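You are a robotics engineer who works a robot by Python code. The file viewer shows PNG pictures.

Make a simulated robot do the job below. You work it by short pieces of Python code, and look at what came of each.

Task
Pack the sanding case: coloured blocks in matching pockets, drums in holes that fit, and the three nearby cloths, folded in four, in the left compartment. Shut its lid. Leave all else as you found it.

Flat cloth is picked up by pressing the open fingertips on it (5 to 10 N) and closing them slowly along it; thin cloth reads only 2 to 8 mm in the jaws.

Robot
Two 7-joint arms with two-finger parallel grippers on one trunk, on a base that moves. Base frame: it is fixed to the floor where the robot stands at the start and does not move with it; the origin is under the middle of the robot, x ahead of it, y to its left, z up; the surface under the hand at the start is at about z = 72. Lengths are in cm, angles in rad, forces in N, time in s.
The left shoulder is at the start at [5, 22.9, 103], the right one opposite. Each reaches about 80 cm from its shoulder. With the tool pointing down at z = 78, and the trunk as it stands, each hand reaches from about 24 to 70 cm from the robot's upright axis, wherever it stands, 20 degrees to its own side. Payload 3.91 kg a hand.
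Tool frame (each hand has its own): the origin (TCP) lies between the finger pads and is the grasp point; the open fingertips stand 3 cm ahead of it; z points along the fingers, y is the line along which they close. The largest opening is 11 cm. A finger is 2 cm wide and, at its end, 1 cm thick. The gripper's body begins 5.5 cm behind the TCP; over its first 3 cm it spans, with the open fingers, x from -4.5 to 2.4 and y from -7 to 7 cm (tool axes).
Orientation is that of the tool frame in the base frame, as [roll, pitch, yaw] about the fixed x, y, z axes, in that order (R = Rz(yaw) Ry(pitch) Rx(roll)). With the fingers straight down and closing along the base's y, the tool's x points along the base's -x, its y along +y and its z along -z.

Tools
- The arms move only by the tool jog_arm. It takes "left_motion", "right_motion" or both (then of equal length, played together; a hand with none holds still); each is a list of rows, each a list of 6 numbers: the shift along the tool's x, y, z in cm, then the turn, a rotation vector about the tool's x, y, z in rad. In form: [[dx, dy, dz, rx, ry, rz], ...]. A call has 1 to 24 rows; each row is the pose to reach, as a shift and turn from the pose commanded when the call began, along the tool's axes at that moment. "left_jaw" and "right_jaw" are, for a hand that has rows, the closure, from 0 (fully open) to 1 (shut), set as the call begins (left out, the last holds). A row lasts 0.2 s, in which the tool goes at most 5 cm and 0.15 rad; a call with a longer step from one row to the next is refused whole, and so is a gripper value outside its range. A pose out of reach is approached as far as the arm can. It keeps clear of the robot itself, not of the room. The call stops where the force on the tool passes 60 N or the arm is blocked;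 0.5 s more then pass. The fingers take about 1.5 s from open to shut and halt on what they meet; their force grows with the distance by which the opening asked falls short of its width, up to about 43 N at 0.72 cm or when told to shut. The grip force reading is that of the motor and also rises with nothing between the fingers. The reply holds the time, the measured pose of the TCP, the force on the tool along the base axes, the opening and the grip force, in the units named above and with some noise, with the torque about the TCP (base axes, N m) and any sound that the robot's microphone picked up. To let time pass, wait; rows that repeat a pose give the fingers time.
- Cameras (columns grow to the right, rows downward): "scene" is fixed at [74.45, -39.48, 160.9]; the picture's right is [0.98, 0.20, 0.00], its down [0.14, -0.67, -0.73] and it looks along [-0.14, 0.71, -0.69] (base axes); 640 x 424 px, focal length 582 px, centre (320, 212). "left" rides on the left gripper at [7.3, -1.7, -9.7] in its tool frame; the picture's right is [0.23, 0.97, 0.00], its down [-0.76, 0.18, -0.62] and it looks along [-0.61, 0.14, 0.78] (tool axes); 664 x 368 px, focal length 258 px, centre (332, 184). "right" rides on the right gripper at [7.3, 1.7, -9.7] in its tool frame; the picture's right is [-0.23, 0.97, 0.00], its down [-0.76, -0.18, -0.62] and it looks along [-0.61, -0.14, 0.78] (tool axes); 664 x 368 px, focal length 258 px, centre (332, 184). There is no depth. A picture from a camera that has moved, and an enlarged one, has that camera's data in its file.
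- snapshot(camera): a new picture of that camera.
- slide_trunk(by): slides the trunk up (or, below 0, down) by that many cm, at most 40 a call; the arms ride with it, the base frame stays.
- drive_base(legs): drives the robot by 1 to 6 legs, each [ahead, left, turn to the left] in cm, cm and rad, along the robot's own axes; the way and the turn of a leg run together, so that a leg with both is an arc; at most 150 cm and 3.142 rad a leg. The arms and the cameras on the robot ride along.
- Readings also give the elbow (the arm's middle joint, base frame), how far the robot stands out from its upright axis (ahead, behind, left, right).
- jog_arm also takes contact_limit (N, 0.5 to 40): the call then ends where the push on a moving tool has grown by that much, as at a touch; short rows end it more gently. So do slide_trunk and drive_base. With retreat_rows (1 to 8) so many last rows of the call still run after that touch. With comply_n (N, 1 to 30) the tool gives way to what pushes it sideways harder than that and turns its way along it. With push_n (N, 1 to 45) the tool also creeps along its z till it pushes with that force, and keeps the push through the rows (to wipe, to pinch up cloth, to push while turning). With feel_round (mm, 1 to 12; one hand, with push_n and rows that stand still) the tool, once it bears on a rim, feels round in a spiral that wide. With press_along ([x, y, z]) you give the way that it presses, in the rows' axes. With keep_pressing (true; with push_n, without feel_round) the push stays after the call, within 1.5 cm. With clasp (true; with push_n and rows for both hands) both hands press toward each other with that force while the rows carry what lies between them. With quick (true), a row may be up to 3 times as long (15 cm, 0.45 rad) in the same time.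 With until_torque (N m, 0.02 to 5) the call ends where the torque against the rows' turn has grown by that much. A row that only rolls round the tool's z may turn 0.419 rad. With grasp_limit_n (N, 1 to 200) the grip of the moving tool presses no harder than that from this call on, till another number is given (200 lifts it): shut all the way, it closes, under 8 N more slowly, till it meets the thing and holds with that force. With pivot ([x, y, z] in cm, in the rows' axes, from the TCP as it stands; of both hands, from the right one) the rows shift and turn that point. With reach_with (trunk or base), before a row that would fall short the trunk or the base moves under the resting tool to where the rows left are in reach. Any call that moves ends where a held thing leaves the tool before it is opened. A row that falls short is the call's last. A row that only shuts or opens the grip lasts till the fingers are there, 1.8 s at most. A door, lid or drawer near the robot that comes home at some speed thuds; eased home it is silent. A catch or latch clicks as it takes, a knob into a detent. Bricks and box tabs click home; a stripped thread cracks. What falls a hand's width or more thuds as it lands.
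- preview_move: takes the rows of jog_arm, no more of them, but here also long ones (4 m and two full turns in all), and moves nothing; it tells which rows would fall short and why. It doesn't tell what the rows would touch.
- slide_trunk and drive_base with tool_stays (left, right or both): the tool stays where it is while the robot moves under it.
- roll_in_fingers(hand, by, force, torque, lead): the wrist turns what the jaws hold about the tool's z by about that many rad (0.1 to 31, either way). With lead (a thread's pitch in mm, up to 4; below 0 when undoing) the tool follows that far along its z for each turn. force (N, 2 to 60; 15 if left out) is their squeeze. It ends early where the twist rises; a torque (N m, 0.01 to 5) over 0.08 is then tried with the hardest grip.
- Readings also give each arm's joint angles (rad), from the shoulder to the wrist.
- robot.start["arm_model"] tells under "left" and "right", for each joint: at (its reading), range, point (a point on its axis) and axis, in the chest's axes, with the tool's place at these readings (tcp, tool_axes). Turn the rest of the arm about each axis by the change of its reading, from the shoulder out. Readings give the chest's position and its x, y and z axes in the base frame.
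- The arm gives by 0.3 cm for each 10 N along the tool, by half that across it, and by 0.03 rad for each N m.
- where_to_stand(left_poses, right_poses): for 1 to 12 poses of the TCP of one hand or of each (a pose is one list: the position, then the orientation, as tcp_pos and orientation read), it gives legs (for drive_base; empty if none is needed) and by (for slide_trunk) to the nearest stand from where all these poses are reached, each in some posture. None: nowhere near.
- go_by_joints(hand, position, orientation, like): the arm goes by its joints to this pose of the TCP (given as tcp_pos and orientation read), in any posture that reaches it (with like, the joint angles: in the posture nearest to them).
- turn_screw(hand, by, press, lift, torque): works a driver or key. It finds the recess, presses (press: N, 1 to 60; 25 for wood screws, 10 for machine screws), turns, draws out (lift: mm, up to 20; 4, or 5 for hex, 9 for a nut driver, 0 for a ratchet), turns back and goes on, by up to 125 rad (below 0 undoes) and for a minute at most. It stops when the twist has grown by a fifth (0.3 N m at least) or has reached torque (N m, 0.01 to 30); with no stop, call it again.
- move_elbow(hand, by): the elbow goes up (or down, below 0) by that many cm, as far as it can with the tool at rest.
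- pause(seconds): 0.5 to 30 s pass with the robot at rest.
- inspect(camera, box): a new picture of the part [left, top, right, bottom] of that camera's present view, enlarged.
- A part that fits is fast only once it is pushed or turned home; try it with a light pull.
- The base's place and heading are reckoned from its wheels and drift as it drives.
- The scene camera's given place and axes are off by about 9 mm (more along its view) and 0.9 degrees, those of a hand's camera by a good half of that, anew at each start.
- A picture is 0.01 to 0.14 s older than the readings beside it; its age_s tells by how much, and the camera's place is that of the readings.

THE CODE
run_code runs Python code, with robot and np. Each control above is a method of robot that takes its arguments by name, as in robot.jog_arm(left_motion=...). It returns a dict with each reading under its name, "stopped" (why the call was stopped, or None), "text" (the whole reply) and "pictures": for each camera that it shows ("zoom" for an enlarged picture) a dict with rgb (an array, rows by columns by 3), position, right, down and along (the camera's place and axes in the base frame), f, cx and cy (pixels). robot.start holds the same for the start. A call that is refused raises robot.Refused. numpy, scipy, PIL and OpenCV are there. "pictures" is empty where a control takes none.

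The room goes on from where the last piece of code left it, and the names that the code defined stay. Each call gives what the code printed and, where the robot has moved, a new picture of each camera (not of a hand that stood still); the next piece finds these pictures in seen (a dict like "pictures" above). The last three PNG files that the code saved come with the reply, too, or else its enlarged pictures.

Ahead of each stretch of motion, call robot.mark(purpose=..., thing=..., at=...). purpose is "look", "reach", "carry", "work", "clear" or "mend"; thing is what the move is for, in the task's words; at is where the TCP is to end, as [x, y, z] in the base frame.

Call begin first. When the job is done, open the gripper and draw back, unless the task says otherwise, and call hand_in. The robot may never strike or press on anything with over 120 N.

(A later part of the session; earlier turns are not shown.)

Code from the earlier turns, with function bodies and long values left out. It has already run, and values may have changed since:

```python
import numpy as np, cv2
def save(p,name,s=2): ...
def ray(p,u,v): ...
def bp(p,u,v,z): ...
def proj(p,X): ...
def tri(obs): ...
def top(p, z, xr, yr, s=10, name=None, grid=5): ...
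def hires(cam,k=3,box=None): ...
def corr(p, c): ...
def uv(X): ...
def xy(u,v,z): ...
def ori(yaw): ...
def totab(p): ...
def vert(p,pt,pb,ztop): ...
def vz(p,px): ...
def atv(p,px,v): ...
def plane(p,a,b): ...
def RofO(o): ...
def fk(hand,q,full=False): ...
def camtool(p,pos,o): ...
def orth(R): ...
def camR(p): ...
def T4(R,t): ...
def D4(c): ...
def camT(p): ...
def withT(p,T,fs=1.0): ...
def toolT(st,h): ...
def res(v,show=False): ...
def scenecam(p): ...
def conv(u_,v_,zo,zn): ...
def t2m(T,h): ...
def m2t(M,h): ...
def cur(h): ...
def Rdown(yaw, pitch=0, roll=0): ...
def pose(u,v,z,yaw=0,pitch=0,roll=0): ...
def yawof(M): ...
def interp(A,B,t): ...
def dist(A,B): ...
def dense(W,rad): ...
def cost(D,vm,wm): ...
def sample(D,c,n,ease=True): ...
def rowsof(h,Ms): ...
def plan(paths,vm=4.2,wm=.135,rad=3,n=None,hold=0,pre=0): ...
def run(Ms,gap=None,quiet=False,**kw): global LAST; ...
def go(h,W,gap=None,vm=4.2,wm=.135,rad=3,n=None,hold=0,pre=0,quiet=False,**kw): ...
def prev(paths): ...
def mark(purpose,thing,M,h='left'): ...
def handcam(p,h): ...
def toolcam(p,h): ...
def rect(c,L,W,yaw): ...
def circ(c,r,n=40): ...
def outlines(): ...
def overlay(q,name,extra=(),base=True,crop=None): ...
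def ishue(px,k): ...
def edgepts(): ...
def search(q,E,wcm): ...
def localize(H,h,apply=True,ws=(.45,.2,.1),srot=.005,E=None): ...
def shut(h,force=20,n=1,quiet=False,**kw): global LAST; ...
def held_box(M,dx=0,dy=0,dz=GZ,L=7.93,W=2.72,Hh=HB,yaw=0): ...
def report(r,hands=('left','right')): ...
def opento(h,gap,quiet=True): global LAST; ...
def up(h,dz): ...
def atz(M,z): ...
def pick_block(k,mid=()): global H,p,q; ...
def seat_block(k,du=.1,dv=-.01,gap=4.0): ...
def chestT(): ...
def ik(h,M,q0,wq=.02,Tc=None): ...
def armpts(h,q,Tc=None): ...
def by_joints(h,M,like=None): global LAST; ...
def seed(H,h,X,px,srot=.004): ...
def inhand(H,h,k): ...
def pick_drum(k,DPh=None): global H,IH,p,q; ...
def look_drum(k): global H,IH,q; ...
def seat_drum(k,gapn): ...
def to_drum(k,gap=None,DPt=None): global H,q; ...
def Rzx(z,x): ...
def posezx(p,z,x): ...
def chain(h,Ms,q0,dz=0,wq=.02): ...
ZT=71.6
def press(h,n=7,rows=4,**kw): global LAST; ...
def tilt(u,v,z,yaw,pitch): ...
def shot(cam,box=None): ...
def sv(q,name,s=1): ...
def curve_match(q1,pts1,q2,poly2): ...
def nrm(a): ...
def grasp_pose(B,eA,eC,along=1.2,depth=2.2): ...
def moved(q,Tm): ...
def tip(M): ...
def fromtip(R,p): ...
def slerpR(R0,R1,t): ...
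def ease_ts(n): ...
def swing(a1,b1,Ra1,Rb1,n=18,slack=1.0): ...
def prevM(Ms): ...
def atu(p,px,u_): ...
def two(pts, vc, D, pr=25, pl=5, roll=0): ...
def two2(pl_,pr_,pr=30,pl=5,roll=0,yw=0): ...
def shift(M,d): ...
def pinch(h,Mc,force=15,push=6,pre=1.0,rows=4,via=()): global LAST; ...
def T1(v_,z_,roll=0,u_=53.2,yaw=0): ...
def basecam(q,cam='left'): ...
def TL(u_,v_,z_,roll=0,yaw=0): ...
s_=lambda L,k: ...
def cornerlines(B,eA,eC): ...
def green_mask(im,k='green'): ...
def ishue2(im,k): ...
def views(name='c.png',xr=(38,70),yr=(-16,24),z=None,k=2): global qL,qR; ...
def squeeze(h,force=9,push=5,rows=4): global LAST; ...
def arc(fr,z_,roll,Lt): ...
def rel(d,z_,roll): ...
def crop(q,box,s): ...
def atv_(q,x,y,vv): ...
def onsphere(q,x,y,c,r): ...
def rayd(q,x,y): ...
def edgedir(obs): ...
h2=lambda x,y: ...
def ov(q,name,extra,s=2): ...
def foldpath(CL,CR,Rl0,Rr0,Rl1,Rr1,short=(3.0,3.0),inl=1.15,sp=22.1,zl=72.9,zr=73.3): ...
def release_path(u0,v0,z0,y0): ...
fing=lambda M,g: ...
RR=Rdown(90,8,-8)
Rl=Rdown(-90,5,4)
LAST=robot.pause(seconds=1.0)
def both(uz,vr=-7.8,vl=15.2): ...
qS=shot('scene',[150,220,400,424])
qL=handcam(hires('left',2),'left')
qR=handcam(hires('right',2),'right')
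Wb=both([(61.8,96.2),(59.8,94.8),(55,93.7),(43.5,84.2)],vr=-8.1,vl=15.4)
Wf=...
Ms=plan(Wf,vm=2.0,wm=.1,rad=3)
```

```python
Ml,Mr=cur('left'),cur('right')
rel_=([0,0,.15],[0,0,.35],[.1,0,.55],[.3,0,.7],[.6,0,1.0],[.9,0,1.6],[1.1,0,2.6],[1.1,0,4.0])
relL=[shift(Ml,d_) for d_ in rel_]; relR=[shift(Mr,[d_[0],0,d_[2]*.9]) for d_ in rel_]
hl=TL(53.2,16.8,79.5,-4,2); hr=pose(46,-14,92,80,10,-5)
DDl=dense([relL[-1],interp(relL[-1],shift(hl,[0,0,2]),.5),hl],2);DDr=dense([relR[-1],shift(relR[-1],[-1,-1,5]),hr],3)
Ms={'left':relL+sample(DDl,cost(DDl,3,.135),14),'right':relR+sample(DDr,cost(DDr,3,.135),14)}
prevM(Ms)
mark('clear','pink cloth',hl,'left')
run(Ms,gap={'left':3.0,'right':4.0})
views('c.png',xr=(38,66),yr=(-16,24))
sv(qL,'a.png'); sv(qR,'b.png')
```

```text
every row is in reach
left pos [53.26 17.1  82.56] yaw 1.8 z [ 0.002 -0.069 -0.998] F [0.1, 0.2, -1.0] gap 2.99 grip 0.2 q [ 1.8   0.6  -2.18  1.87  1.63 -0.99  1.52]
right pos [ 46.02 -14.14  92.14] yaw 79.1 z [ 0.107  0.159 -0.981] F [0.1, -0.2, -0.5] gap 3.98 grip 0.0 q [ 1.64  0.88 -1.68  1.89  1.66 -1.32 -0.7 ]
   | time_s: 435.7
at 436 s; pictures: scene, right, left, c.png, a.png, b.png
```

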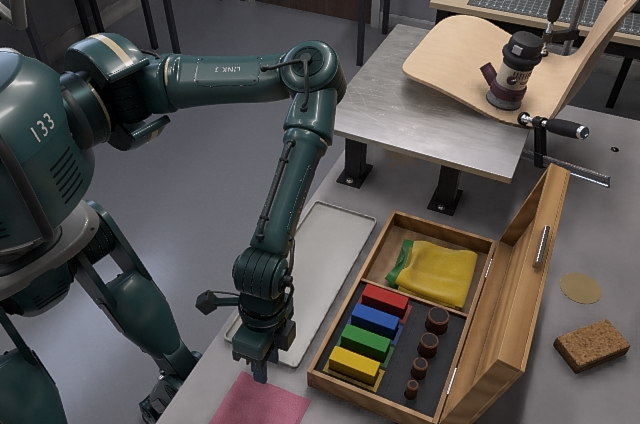

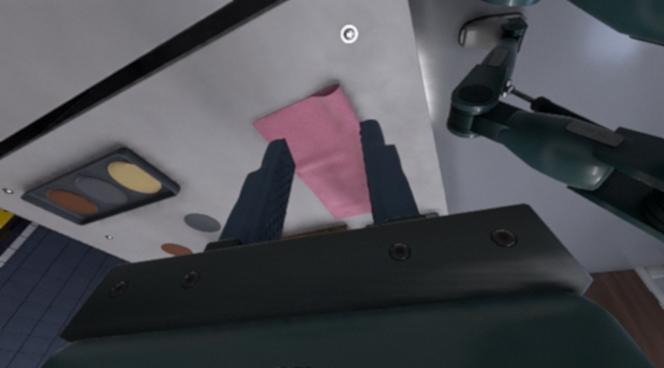

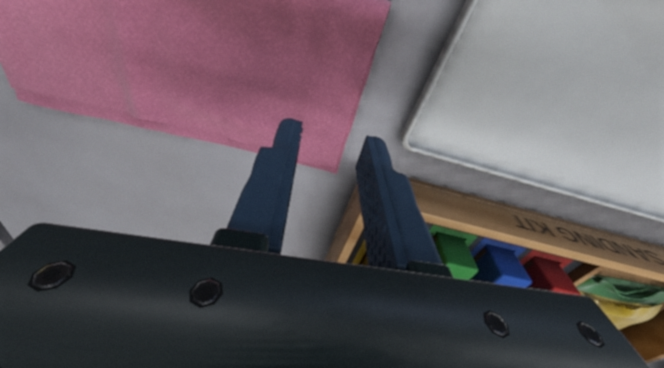

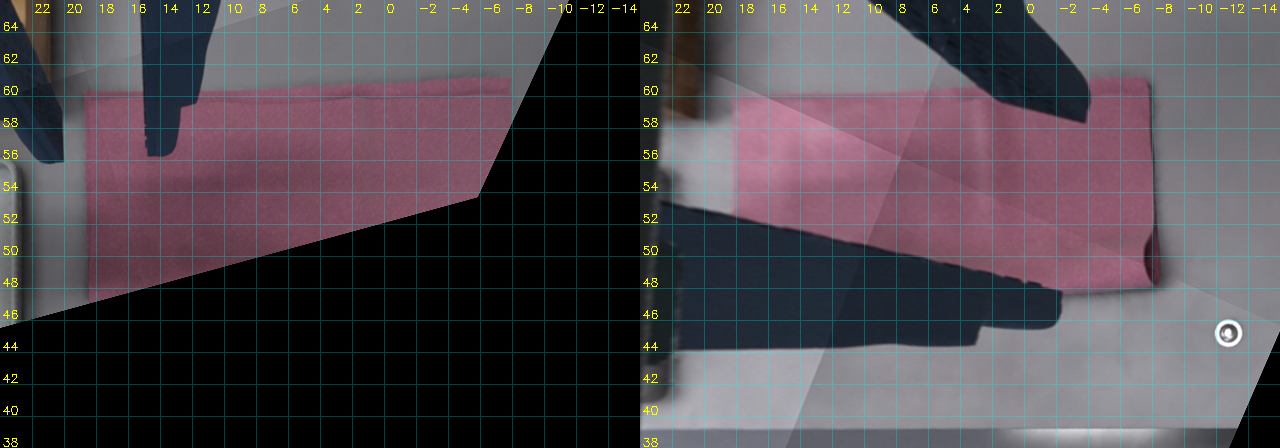

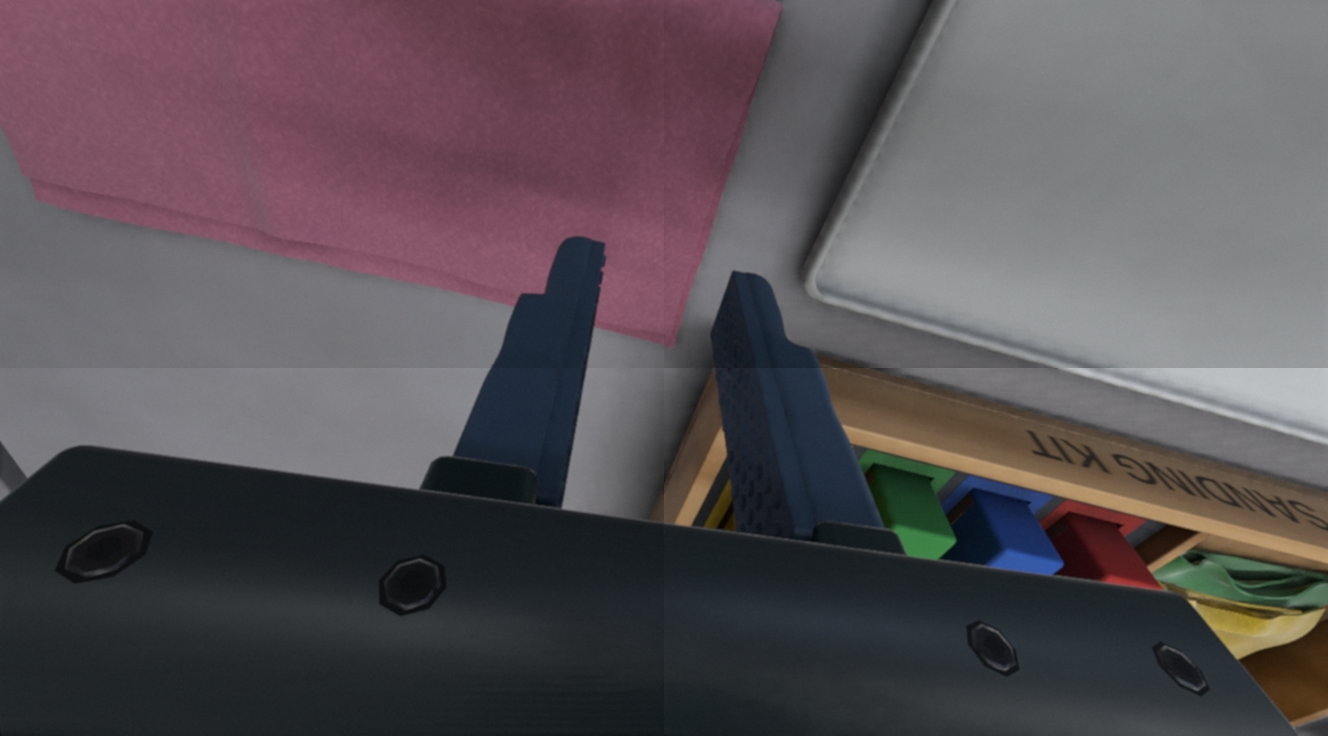

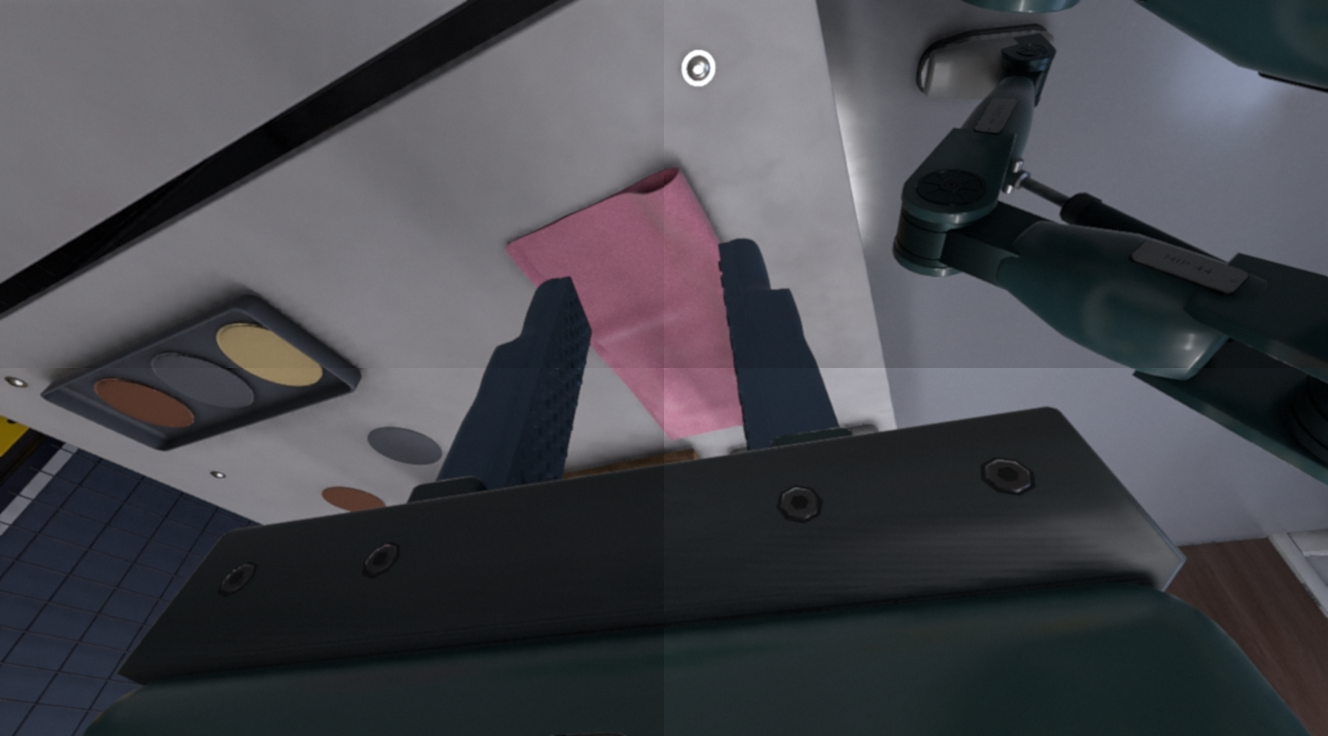

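```python
Mc=fromtip(Rdown(.5,0,-4),[53.6,17.3,ZT+.5])
mark('reach','pink cloth',Mc,'left')
go('left',[shift(Mc,[0,0,.7])],vm=2.5,rad=1.5)
press('left',5,rows=6)
sv(shot('left',[230,50,430,200]),'a.png',2)
```

```text
left pos [53.54 17.42 75.75] yaw 0.5 z [ 0.001 -0.076 -0.997] F [-0.2, -0.2, -0.6] gap 2.99 grip 0.1 q [ 1.61  0.58 -2.18  1.76  1.5  -0.92  1.5 ]
   | time_s: 436.8
left pos [53.5 17.4 75. ] yaw 0.6 z [ 0.    -0.069 -0.998] F [-1.5, 2.5, 6.8] gap 3.02 grip 0.5 q [ 1.59  0.57 -2.18  1.74  1.48 -0.91  1.5 ]
   | time_s: 438.1
at 438 s; pictures: scene, left, a.png
```

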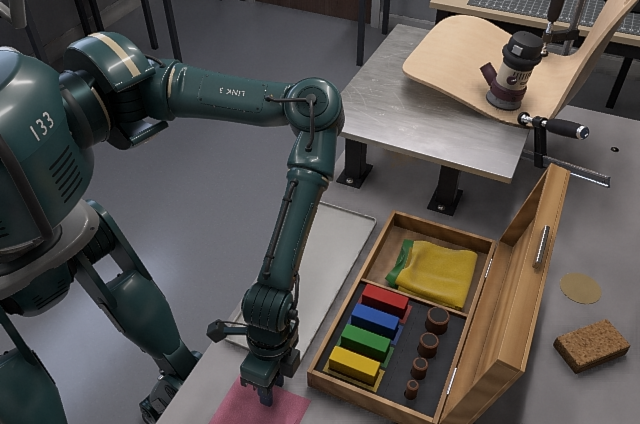

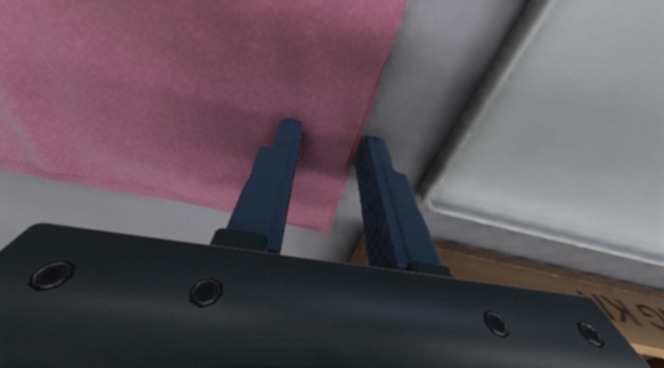

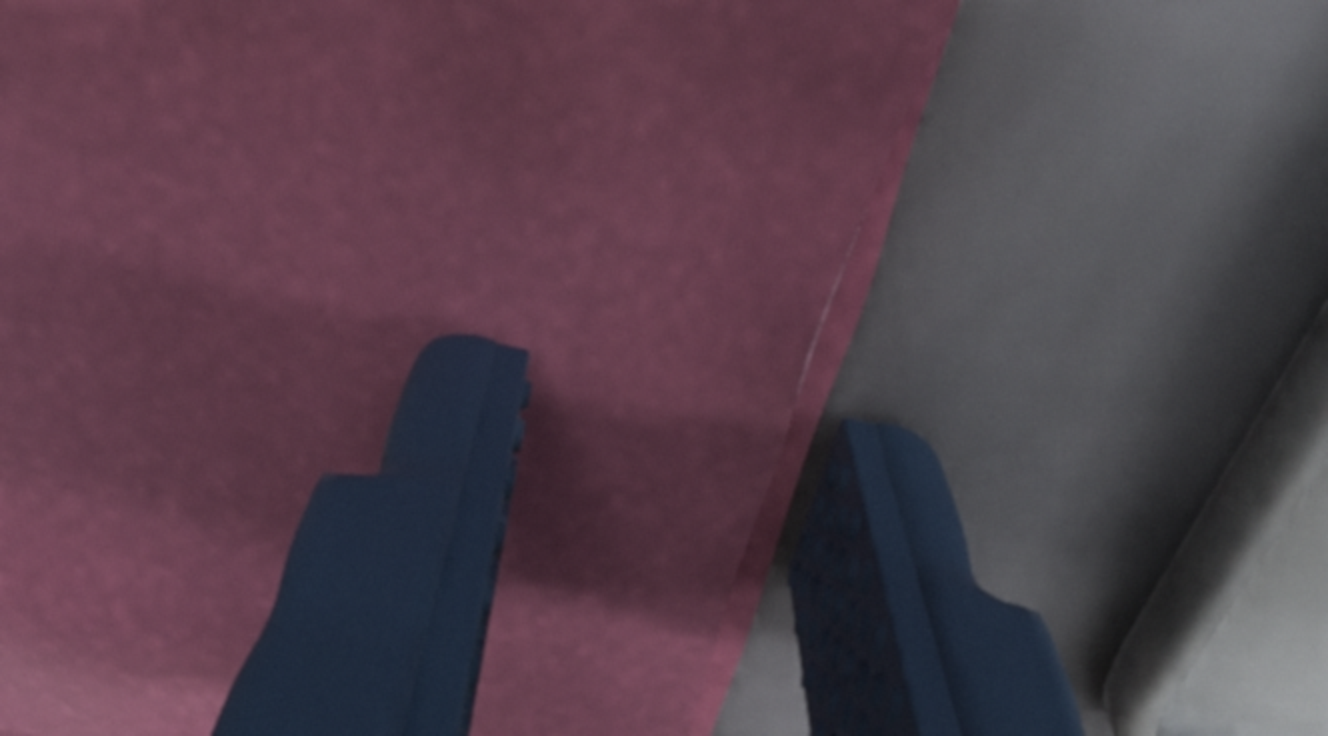

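```python
LAST=robot.jog_arm(left_motion=[[0,-d_,0,0,0,0] for d_ in (.05,.2,.35,.5,.6,.6)],left_jaw=1.0,push_n=5,grasp_limit_n=14);report(LAST,['left'])
if LAST['left_finger_gap']>.62 or LAST['left_grip_force']<10: shut('left',14)
sv(shot('left',[230,50,430,200]),'c.png',2)
mark('carry','pink cloth',np.array([61.8,52.6,107.5]),'left')
go('left',[TL(53.55,16.3,75.5,-3,.5),TL(53.5,15.2,81,0,.5)],vm=2.4,rad=1.5)
sv(shot('left',[200,20,470,200]),'a.png',2)
sv(shot('scene',[190,340,320,424]),'b.png',2)
```

```text
left pos [53.6  16.79 74.98] yaw 0.7 z [ 0.001 -0.071 -0.997] F [0.2, 0.7, 3.3] gap 0.55 grip 15.0 q [ 1.58  0.56 -2.17  1.73  1.49 -0.92  1.51]
   | time_s: 441.1
left pos [53.47 15.22 83.74] yaw 0.4 z [-0.003 -0.004 -1.   ] F [-0.2, -0.1, -1.2] gap 0.49 grip 14.0 q [ 1.76  0.54 -2.09  1.8   1.66 -1.13  1.5 ]
   | time_s: 442.8
at 443 s; pictures: scene, left, c.png, a.png, b.png
```

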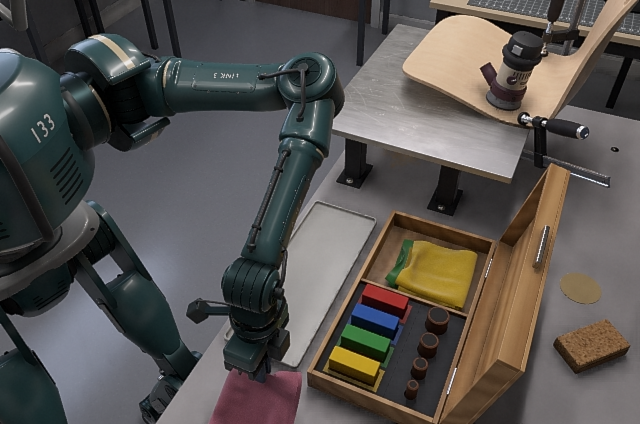

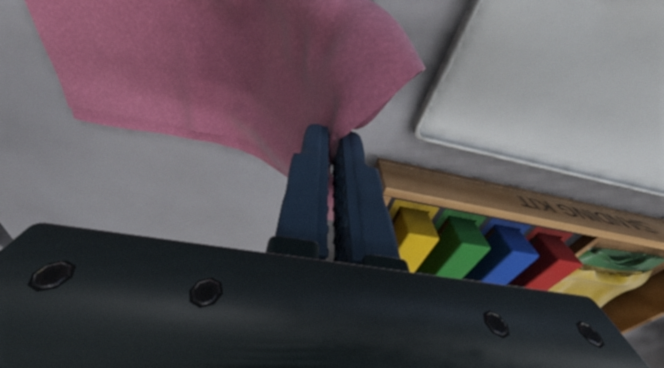

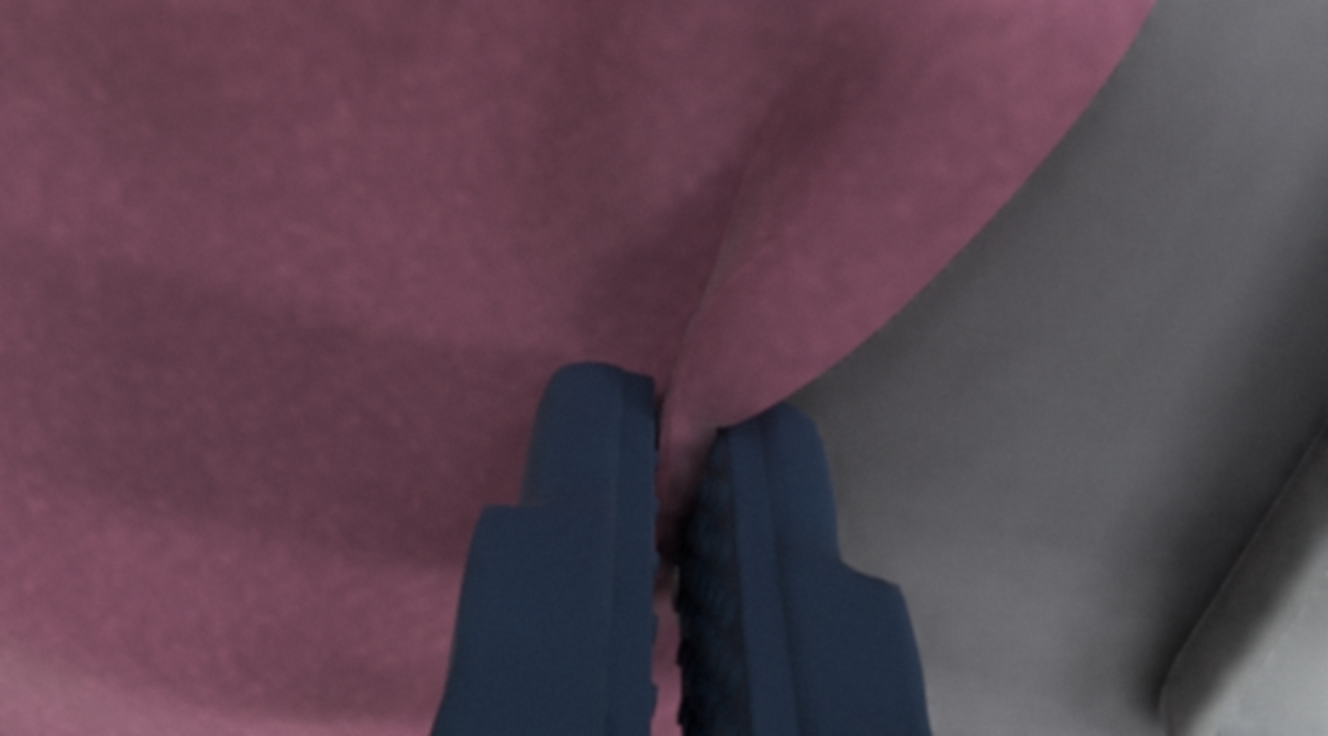

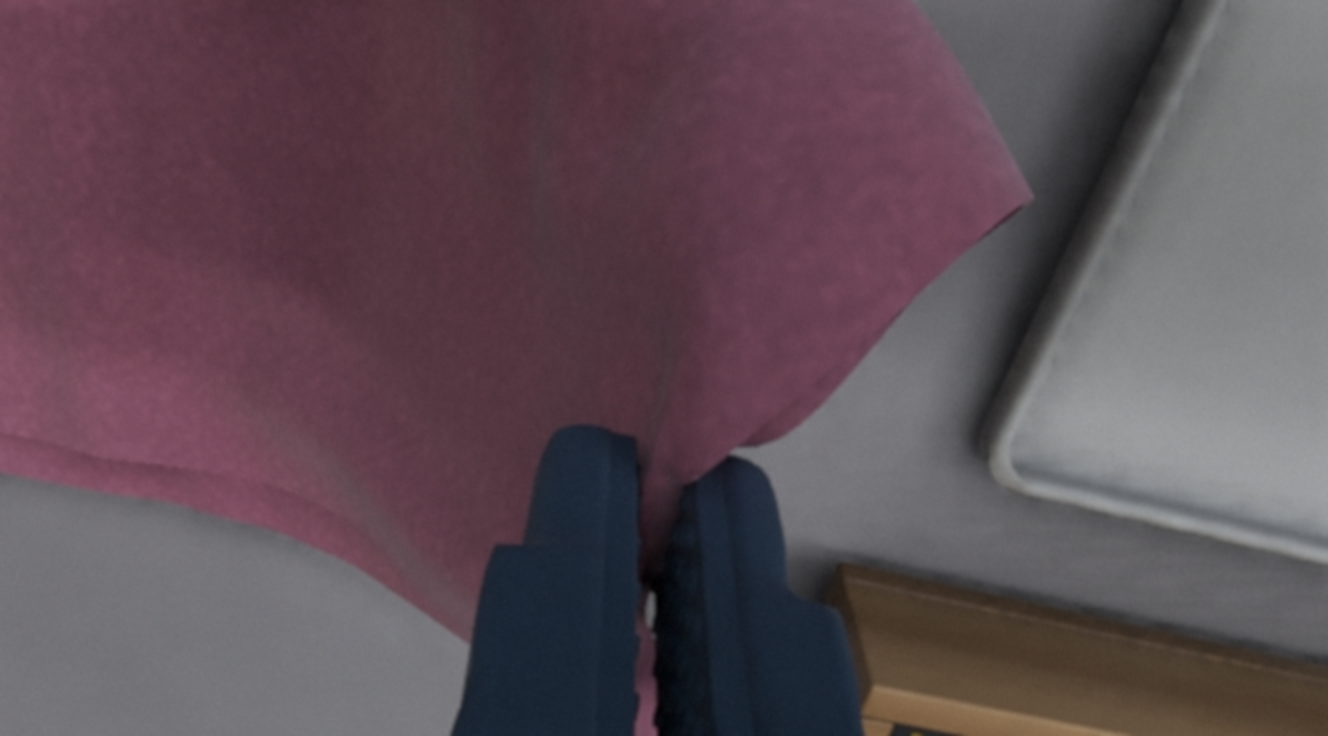

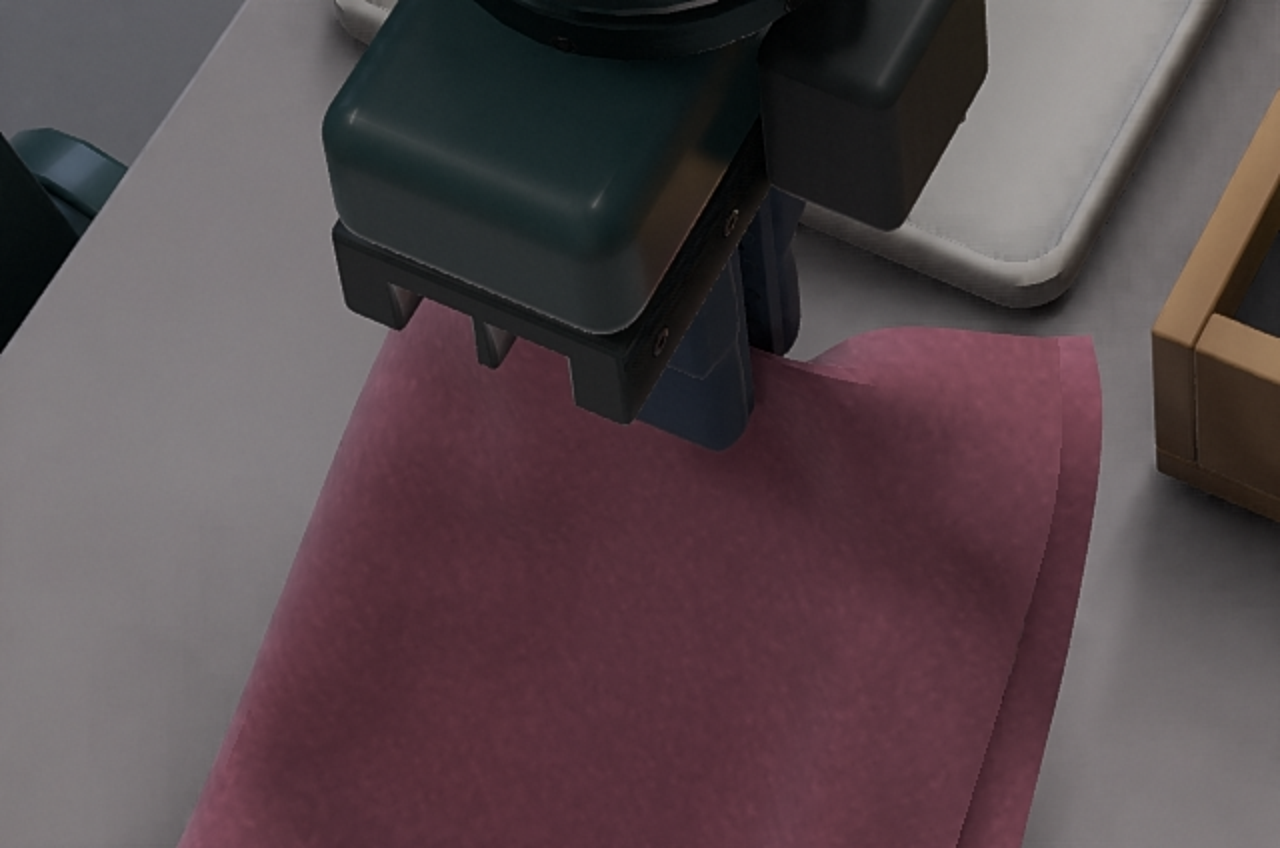

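```python
WL=[TL(53.2,12.5,89,0,0),TL(52.5,12,97.5,0,1),TL(52,17,102.5,0,8),TL(52,28,104,0,30),TL(54.5,44,104.5,0,70),TL(61.8,52.8,104.5,0,90)]
Ms=plan({'left':WL},vm=3.4,wm=.11,rad=4); print(len(Ms['left']))
prevM(Ms)
run(Ms)
LAST=robot.pause(seconds=1.0)
qS=shot('scene',[300,80,520,330]); sv(qS,'a.png',2)
qL=handcam(hires('left',2),'left'); sv(qL,'b.png')
```

```text
22
every row is in reach
left pos [ 61.84  52.73 107.53] yaw 89.8 z [ 0.001  0.003 -1.   ] F [0.8, 0.3, -0.7] gap 0.44 grip 11.2 q [ 2.38  1.34 -2.05  1.5   1.71 -1.89  2.01]
   | time_s: 447.6
at 450 s; pictures: scene, left, a.png, b.png
```

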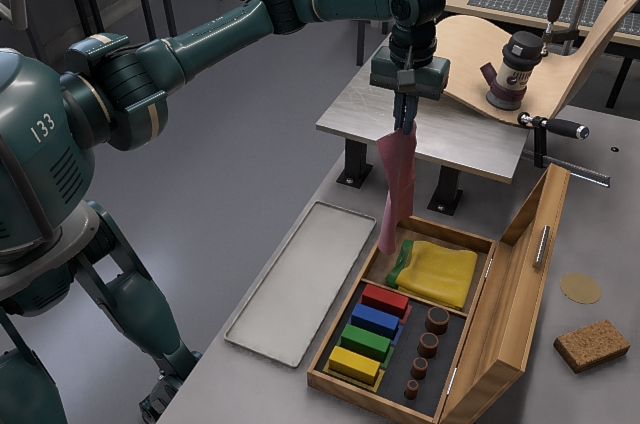

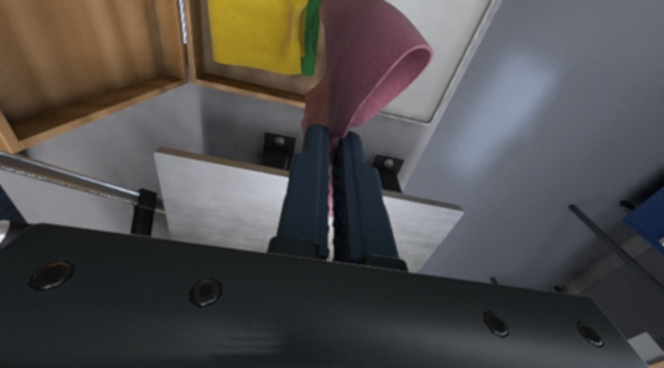

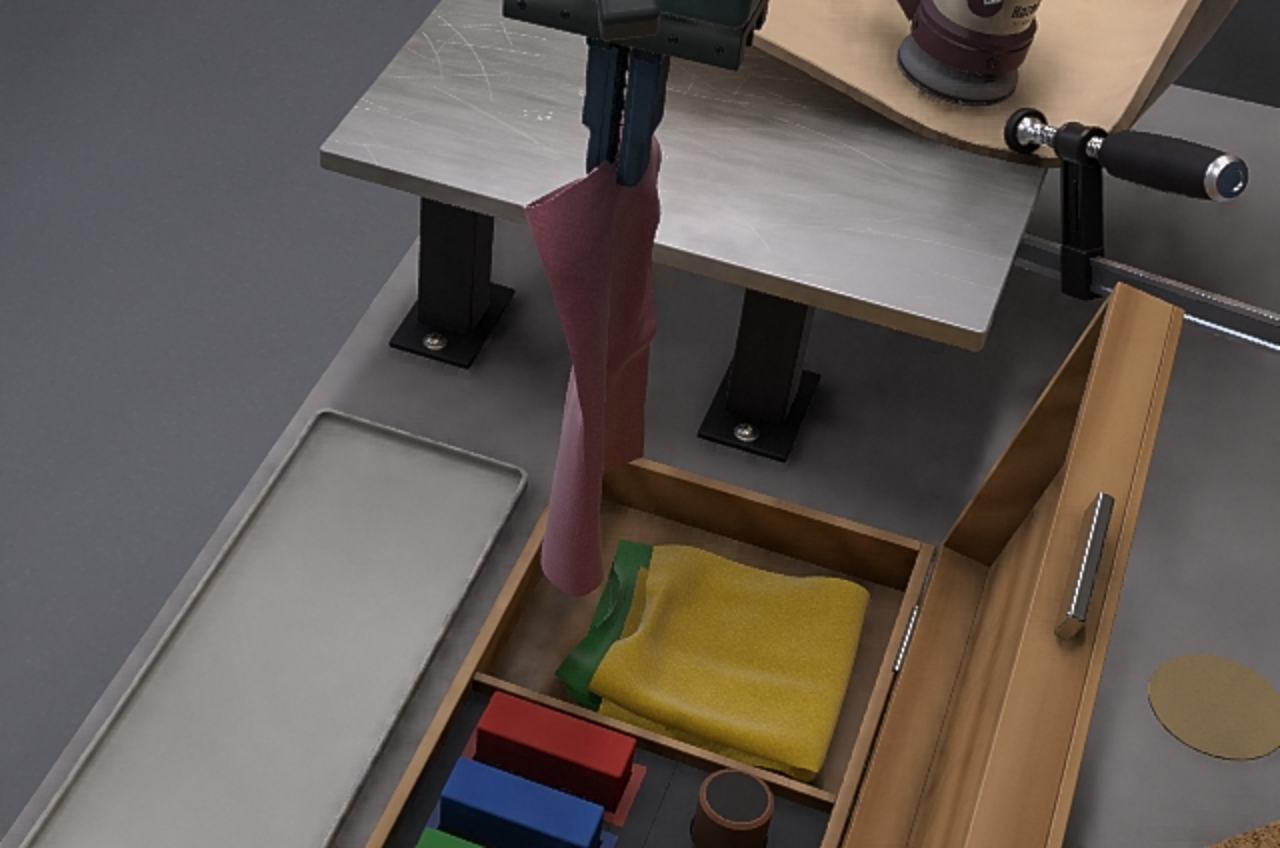

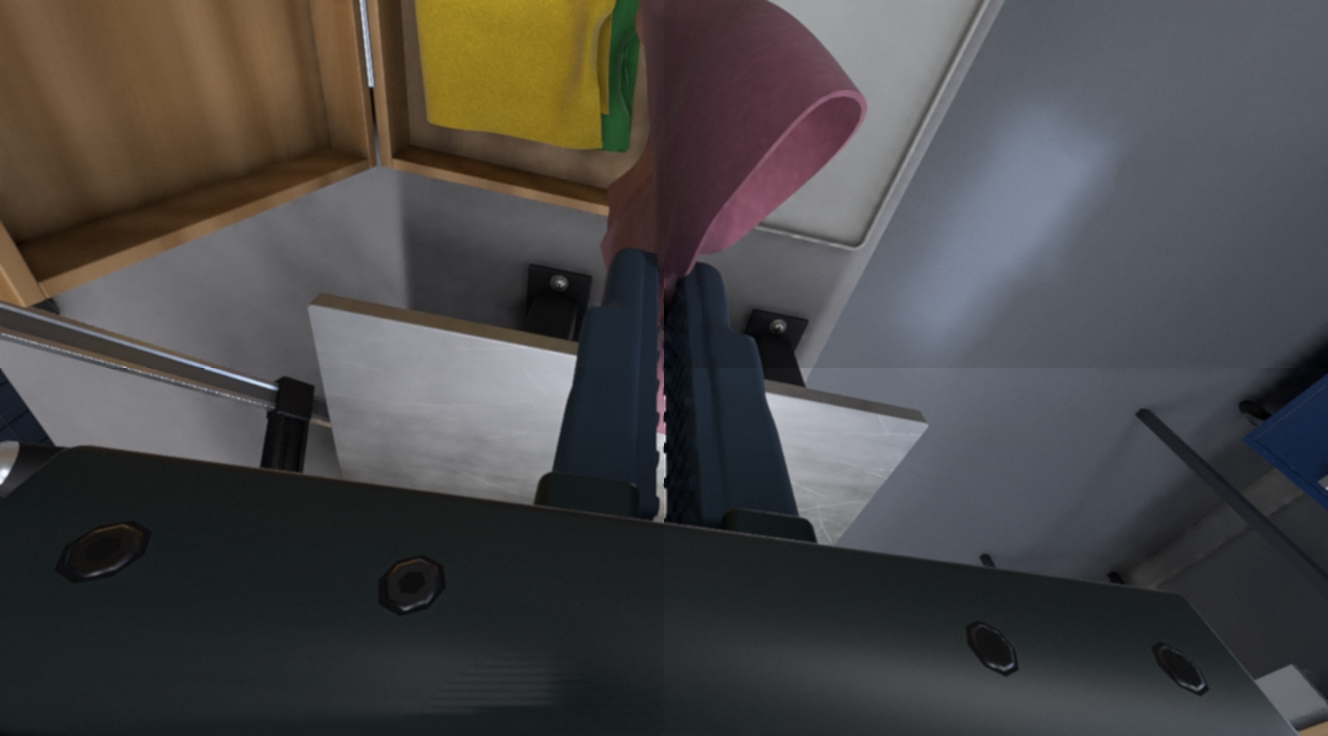

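```python
print(np.round(atv_(qS,578/2,595/2,46.5),1),np.round(atv_(qS,643/2,458/2,58),1))
vv=52.8
W=[TL(61.2,vv,101,0,88),TL(62.4,vv,98.9,0,88),TL(66.6,vv,97.8,-2,88),TL(70.9,vv,95.7,-5,89),TL(75.3,vv,93,-9,90),TL(78,vv,87.5,-15,90)]
mark('work','pink cloth',W[-1],'left')
go('left',W,vm=1.9,wm=.08,rad=1.0)
qS=shot('scene',[340,170,520,320]); sv(qS,'a.png',2)
qL=handcam(hires('left',2),'left'); sv(qL,'b.png')
top(qS,74.6,(56,84),(39,66),24,'c.png',2)
```

```text
[63.8 46.5 80.6] [63.8 58.  80.8]
left pos [77.21 52.82 90.4 ] yaw 90.1 z [ 0.254 -0.    -0.967] F [0.8, 0.4, -0.7] gap 0.44 grip 11.5 q [ 1.84  1.07 -2.14  1.04  1.79 -1.11  1.8 ]
   | time_s: 453.6
at 454 s; pictures: scene, left, a.png, b.png, c.png
```

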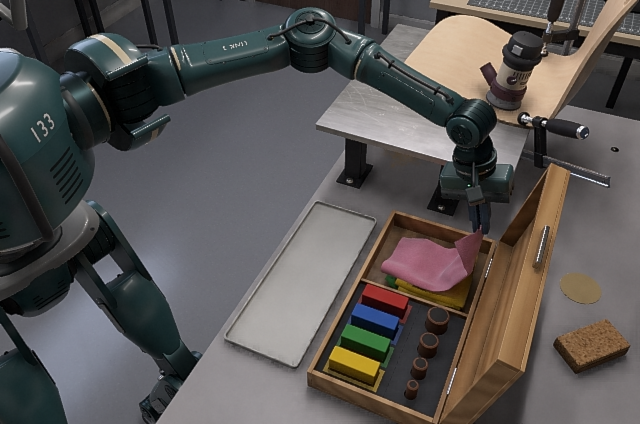

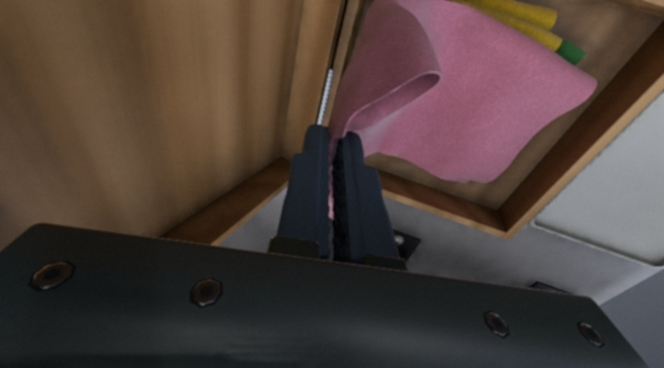

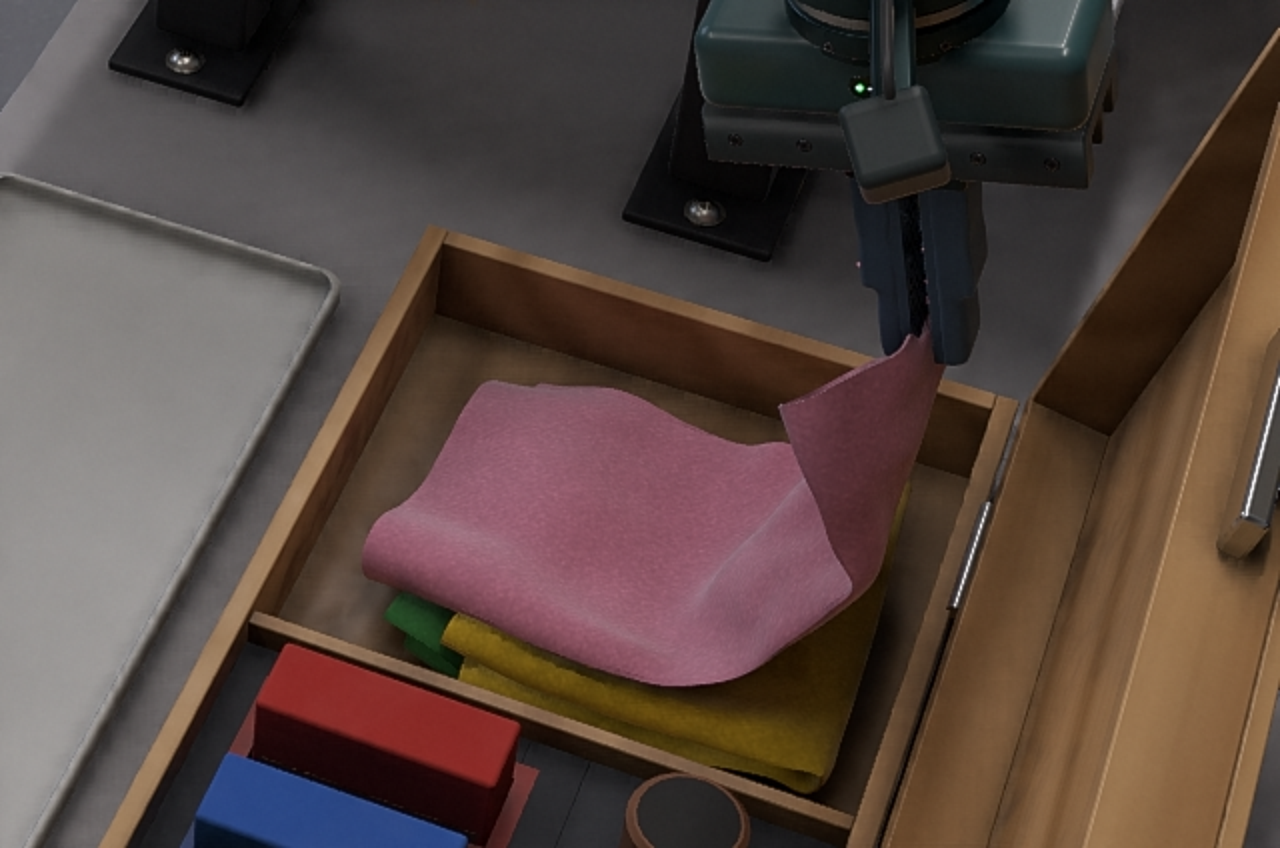

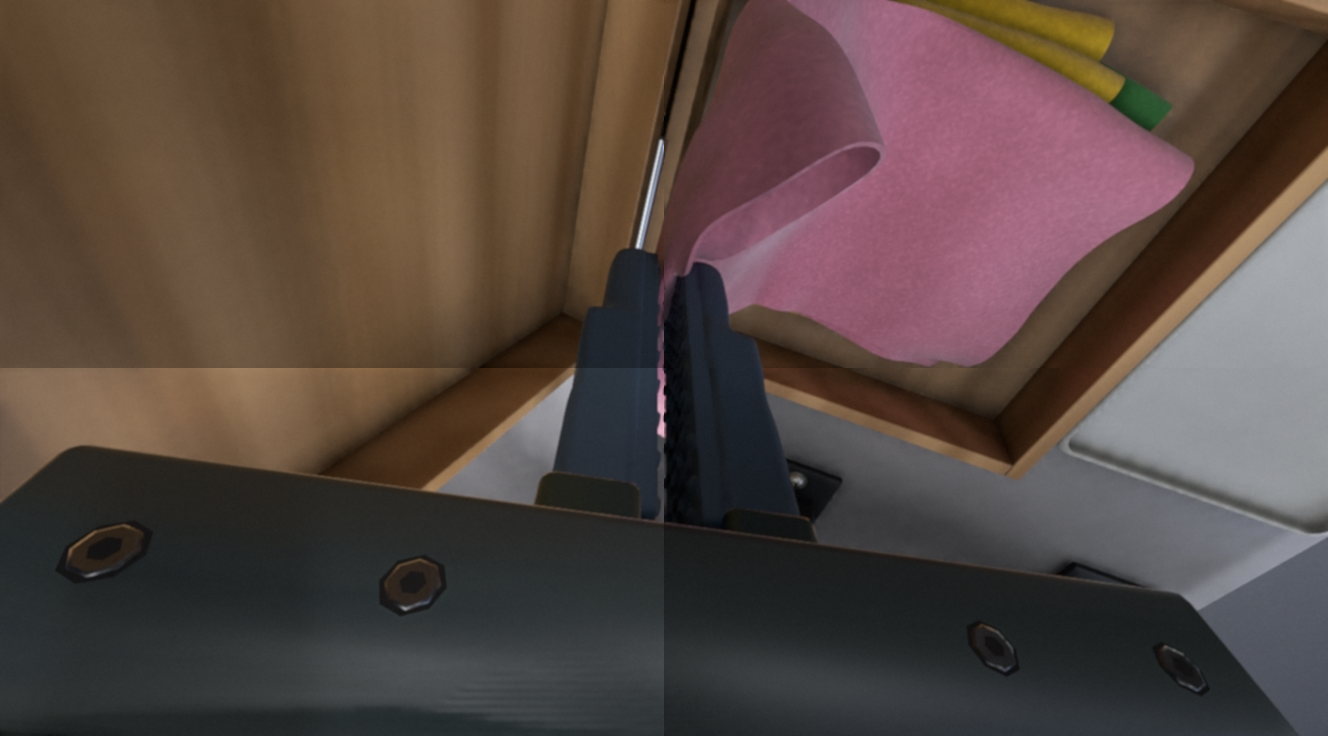

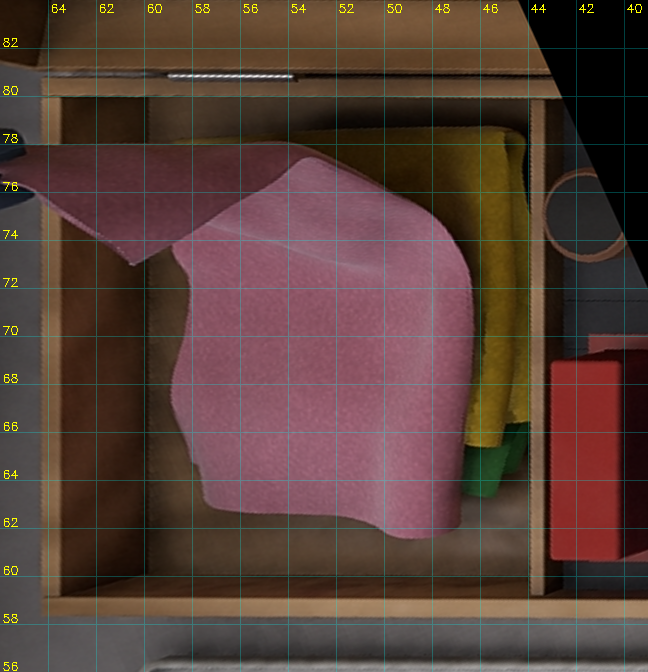

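```python
qa=shot('scene',[378,225,458,295]); sv(qa,'a.png',2)
qb=shot('left',[440,60,620,200]); sv(qb,'b.png',2)
print(tri([(qS,366/2,548/2),(qL,1192,162)]))
print(tri([(qS,486/2,381/2),(qL,980,364)]), tri([(qS,540/2,384/2),(qL,935,366)]))
print('yellow corner',tri([(qS,442/2,640/2),(qL,1123,82)]),'green',tri([(qS,385/2,615/2),(qL,1170,106)]))
```

```text
(array([61.856, 47.645, 75.018]), [0.08463044083248757, 0.08463044083249448])
(array([62.564, 58.754, 73.157]), [0.0735371443219277, 0.07353714432191377]) (array([64.294, 59.907, 72.705]), [0.12891576971435714, 0.12891576971436888])
yellow corner (array([65.229, 45.959, 73.792]), [0.03413488203612322, 0.03413488203612981]) green (array([63.13 , 46.249, 73.669]), [0.03344689635467962, 0.03344689635466959])
at 454 s; pictures: a.png, b.png
```

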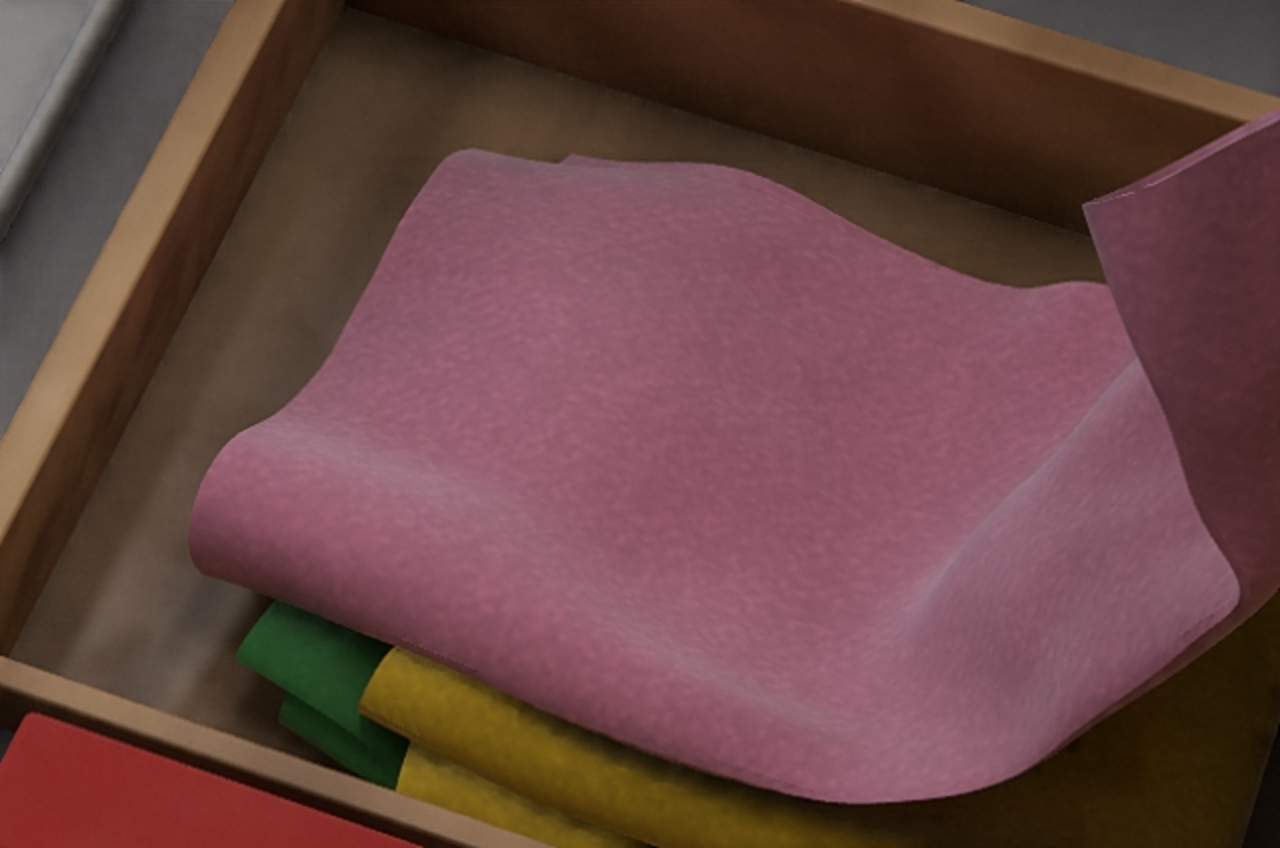

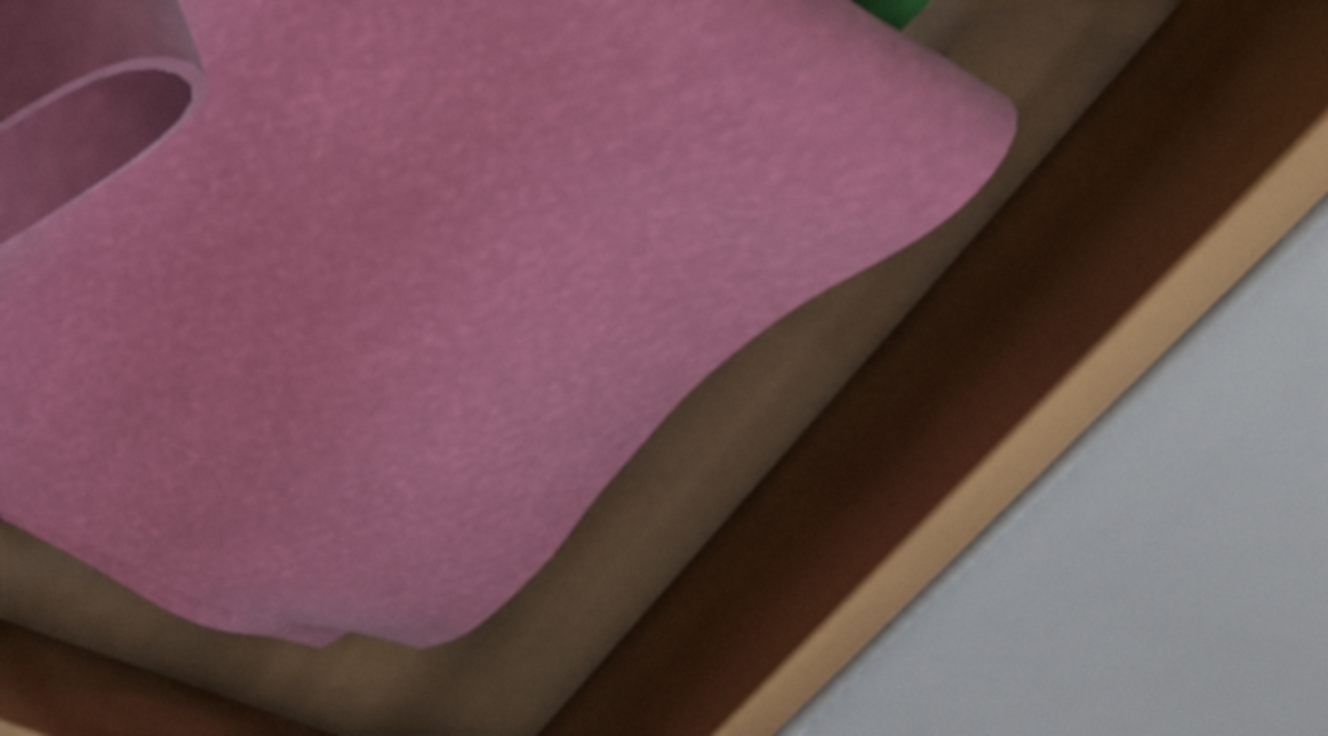

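```python
W=[TL(77.8,52.3,92.1,-12,90),TL(78.0,52.2,87.6,-15,90)]
mark('mend','pink cloth',W[-1],'left')
go('left',W,vm=1.5,wm=.08,rad=.6)
qS=shot('scene',[340,170,520,320]); sv(qS,'a.png',2)
qL=handcam(hires('left',2),'left'); sv(qL,'b.png')
top(qS,74.4,(56,84),(39,66),24,'c.png',2)
```

```text
left pos [77.19 52.2  90.4 ] yaw 90.1 z [ 0.26  -0.002 -0.966] F [1.0, 0.0, -0.8] gap 0.44 grip 11.1 q [ 1.85  1.07 -2.14  1.06  1.78 -1.1   1.82]
   | time_s: 455.4
at 455 s; pictures: scene, left, a.png, b.png, c.png
```

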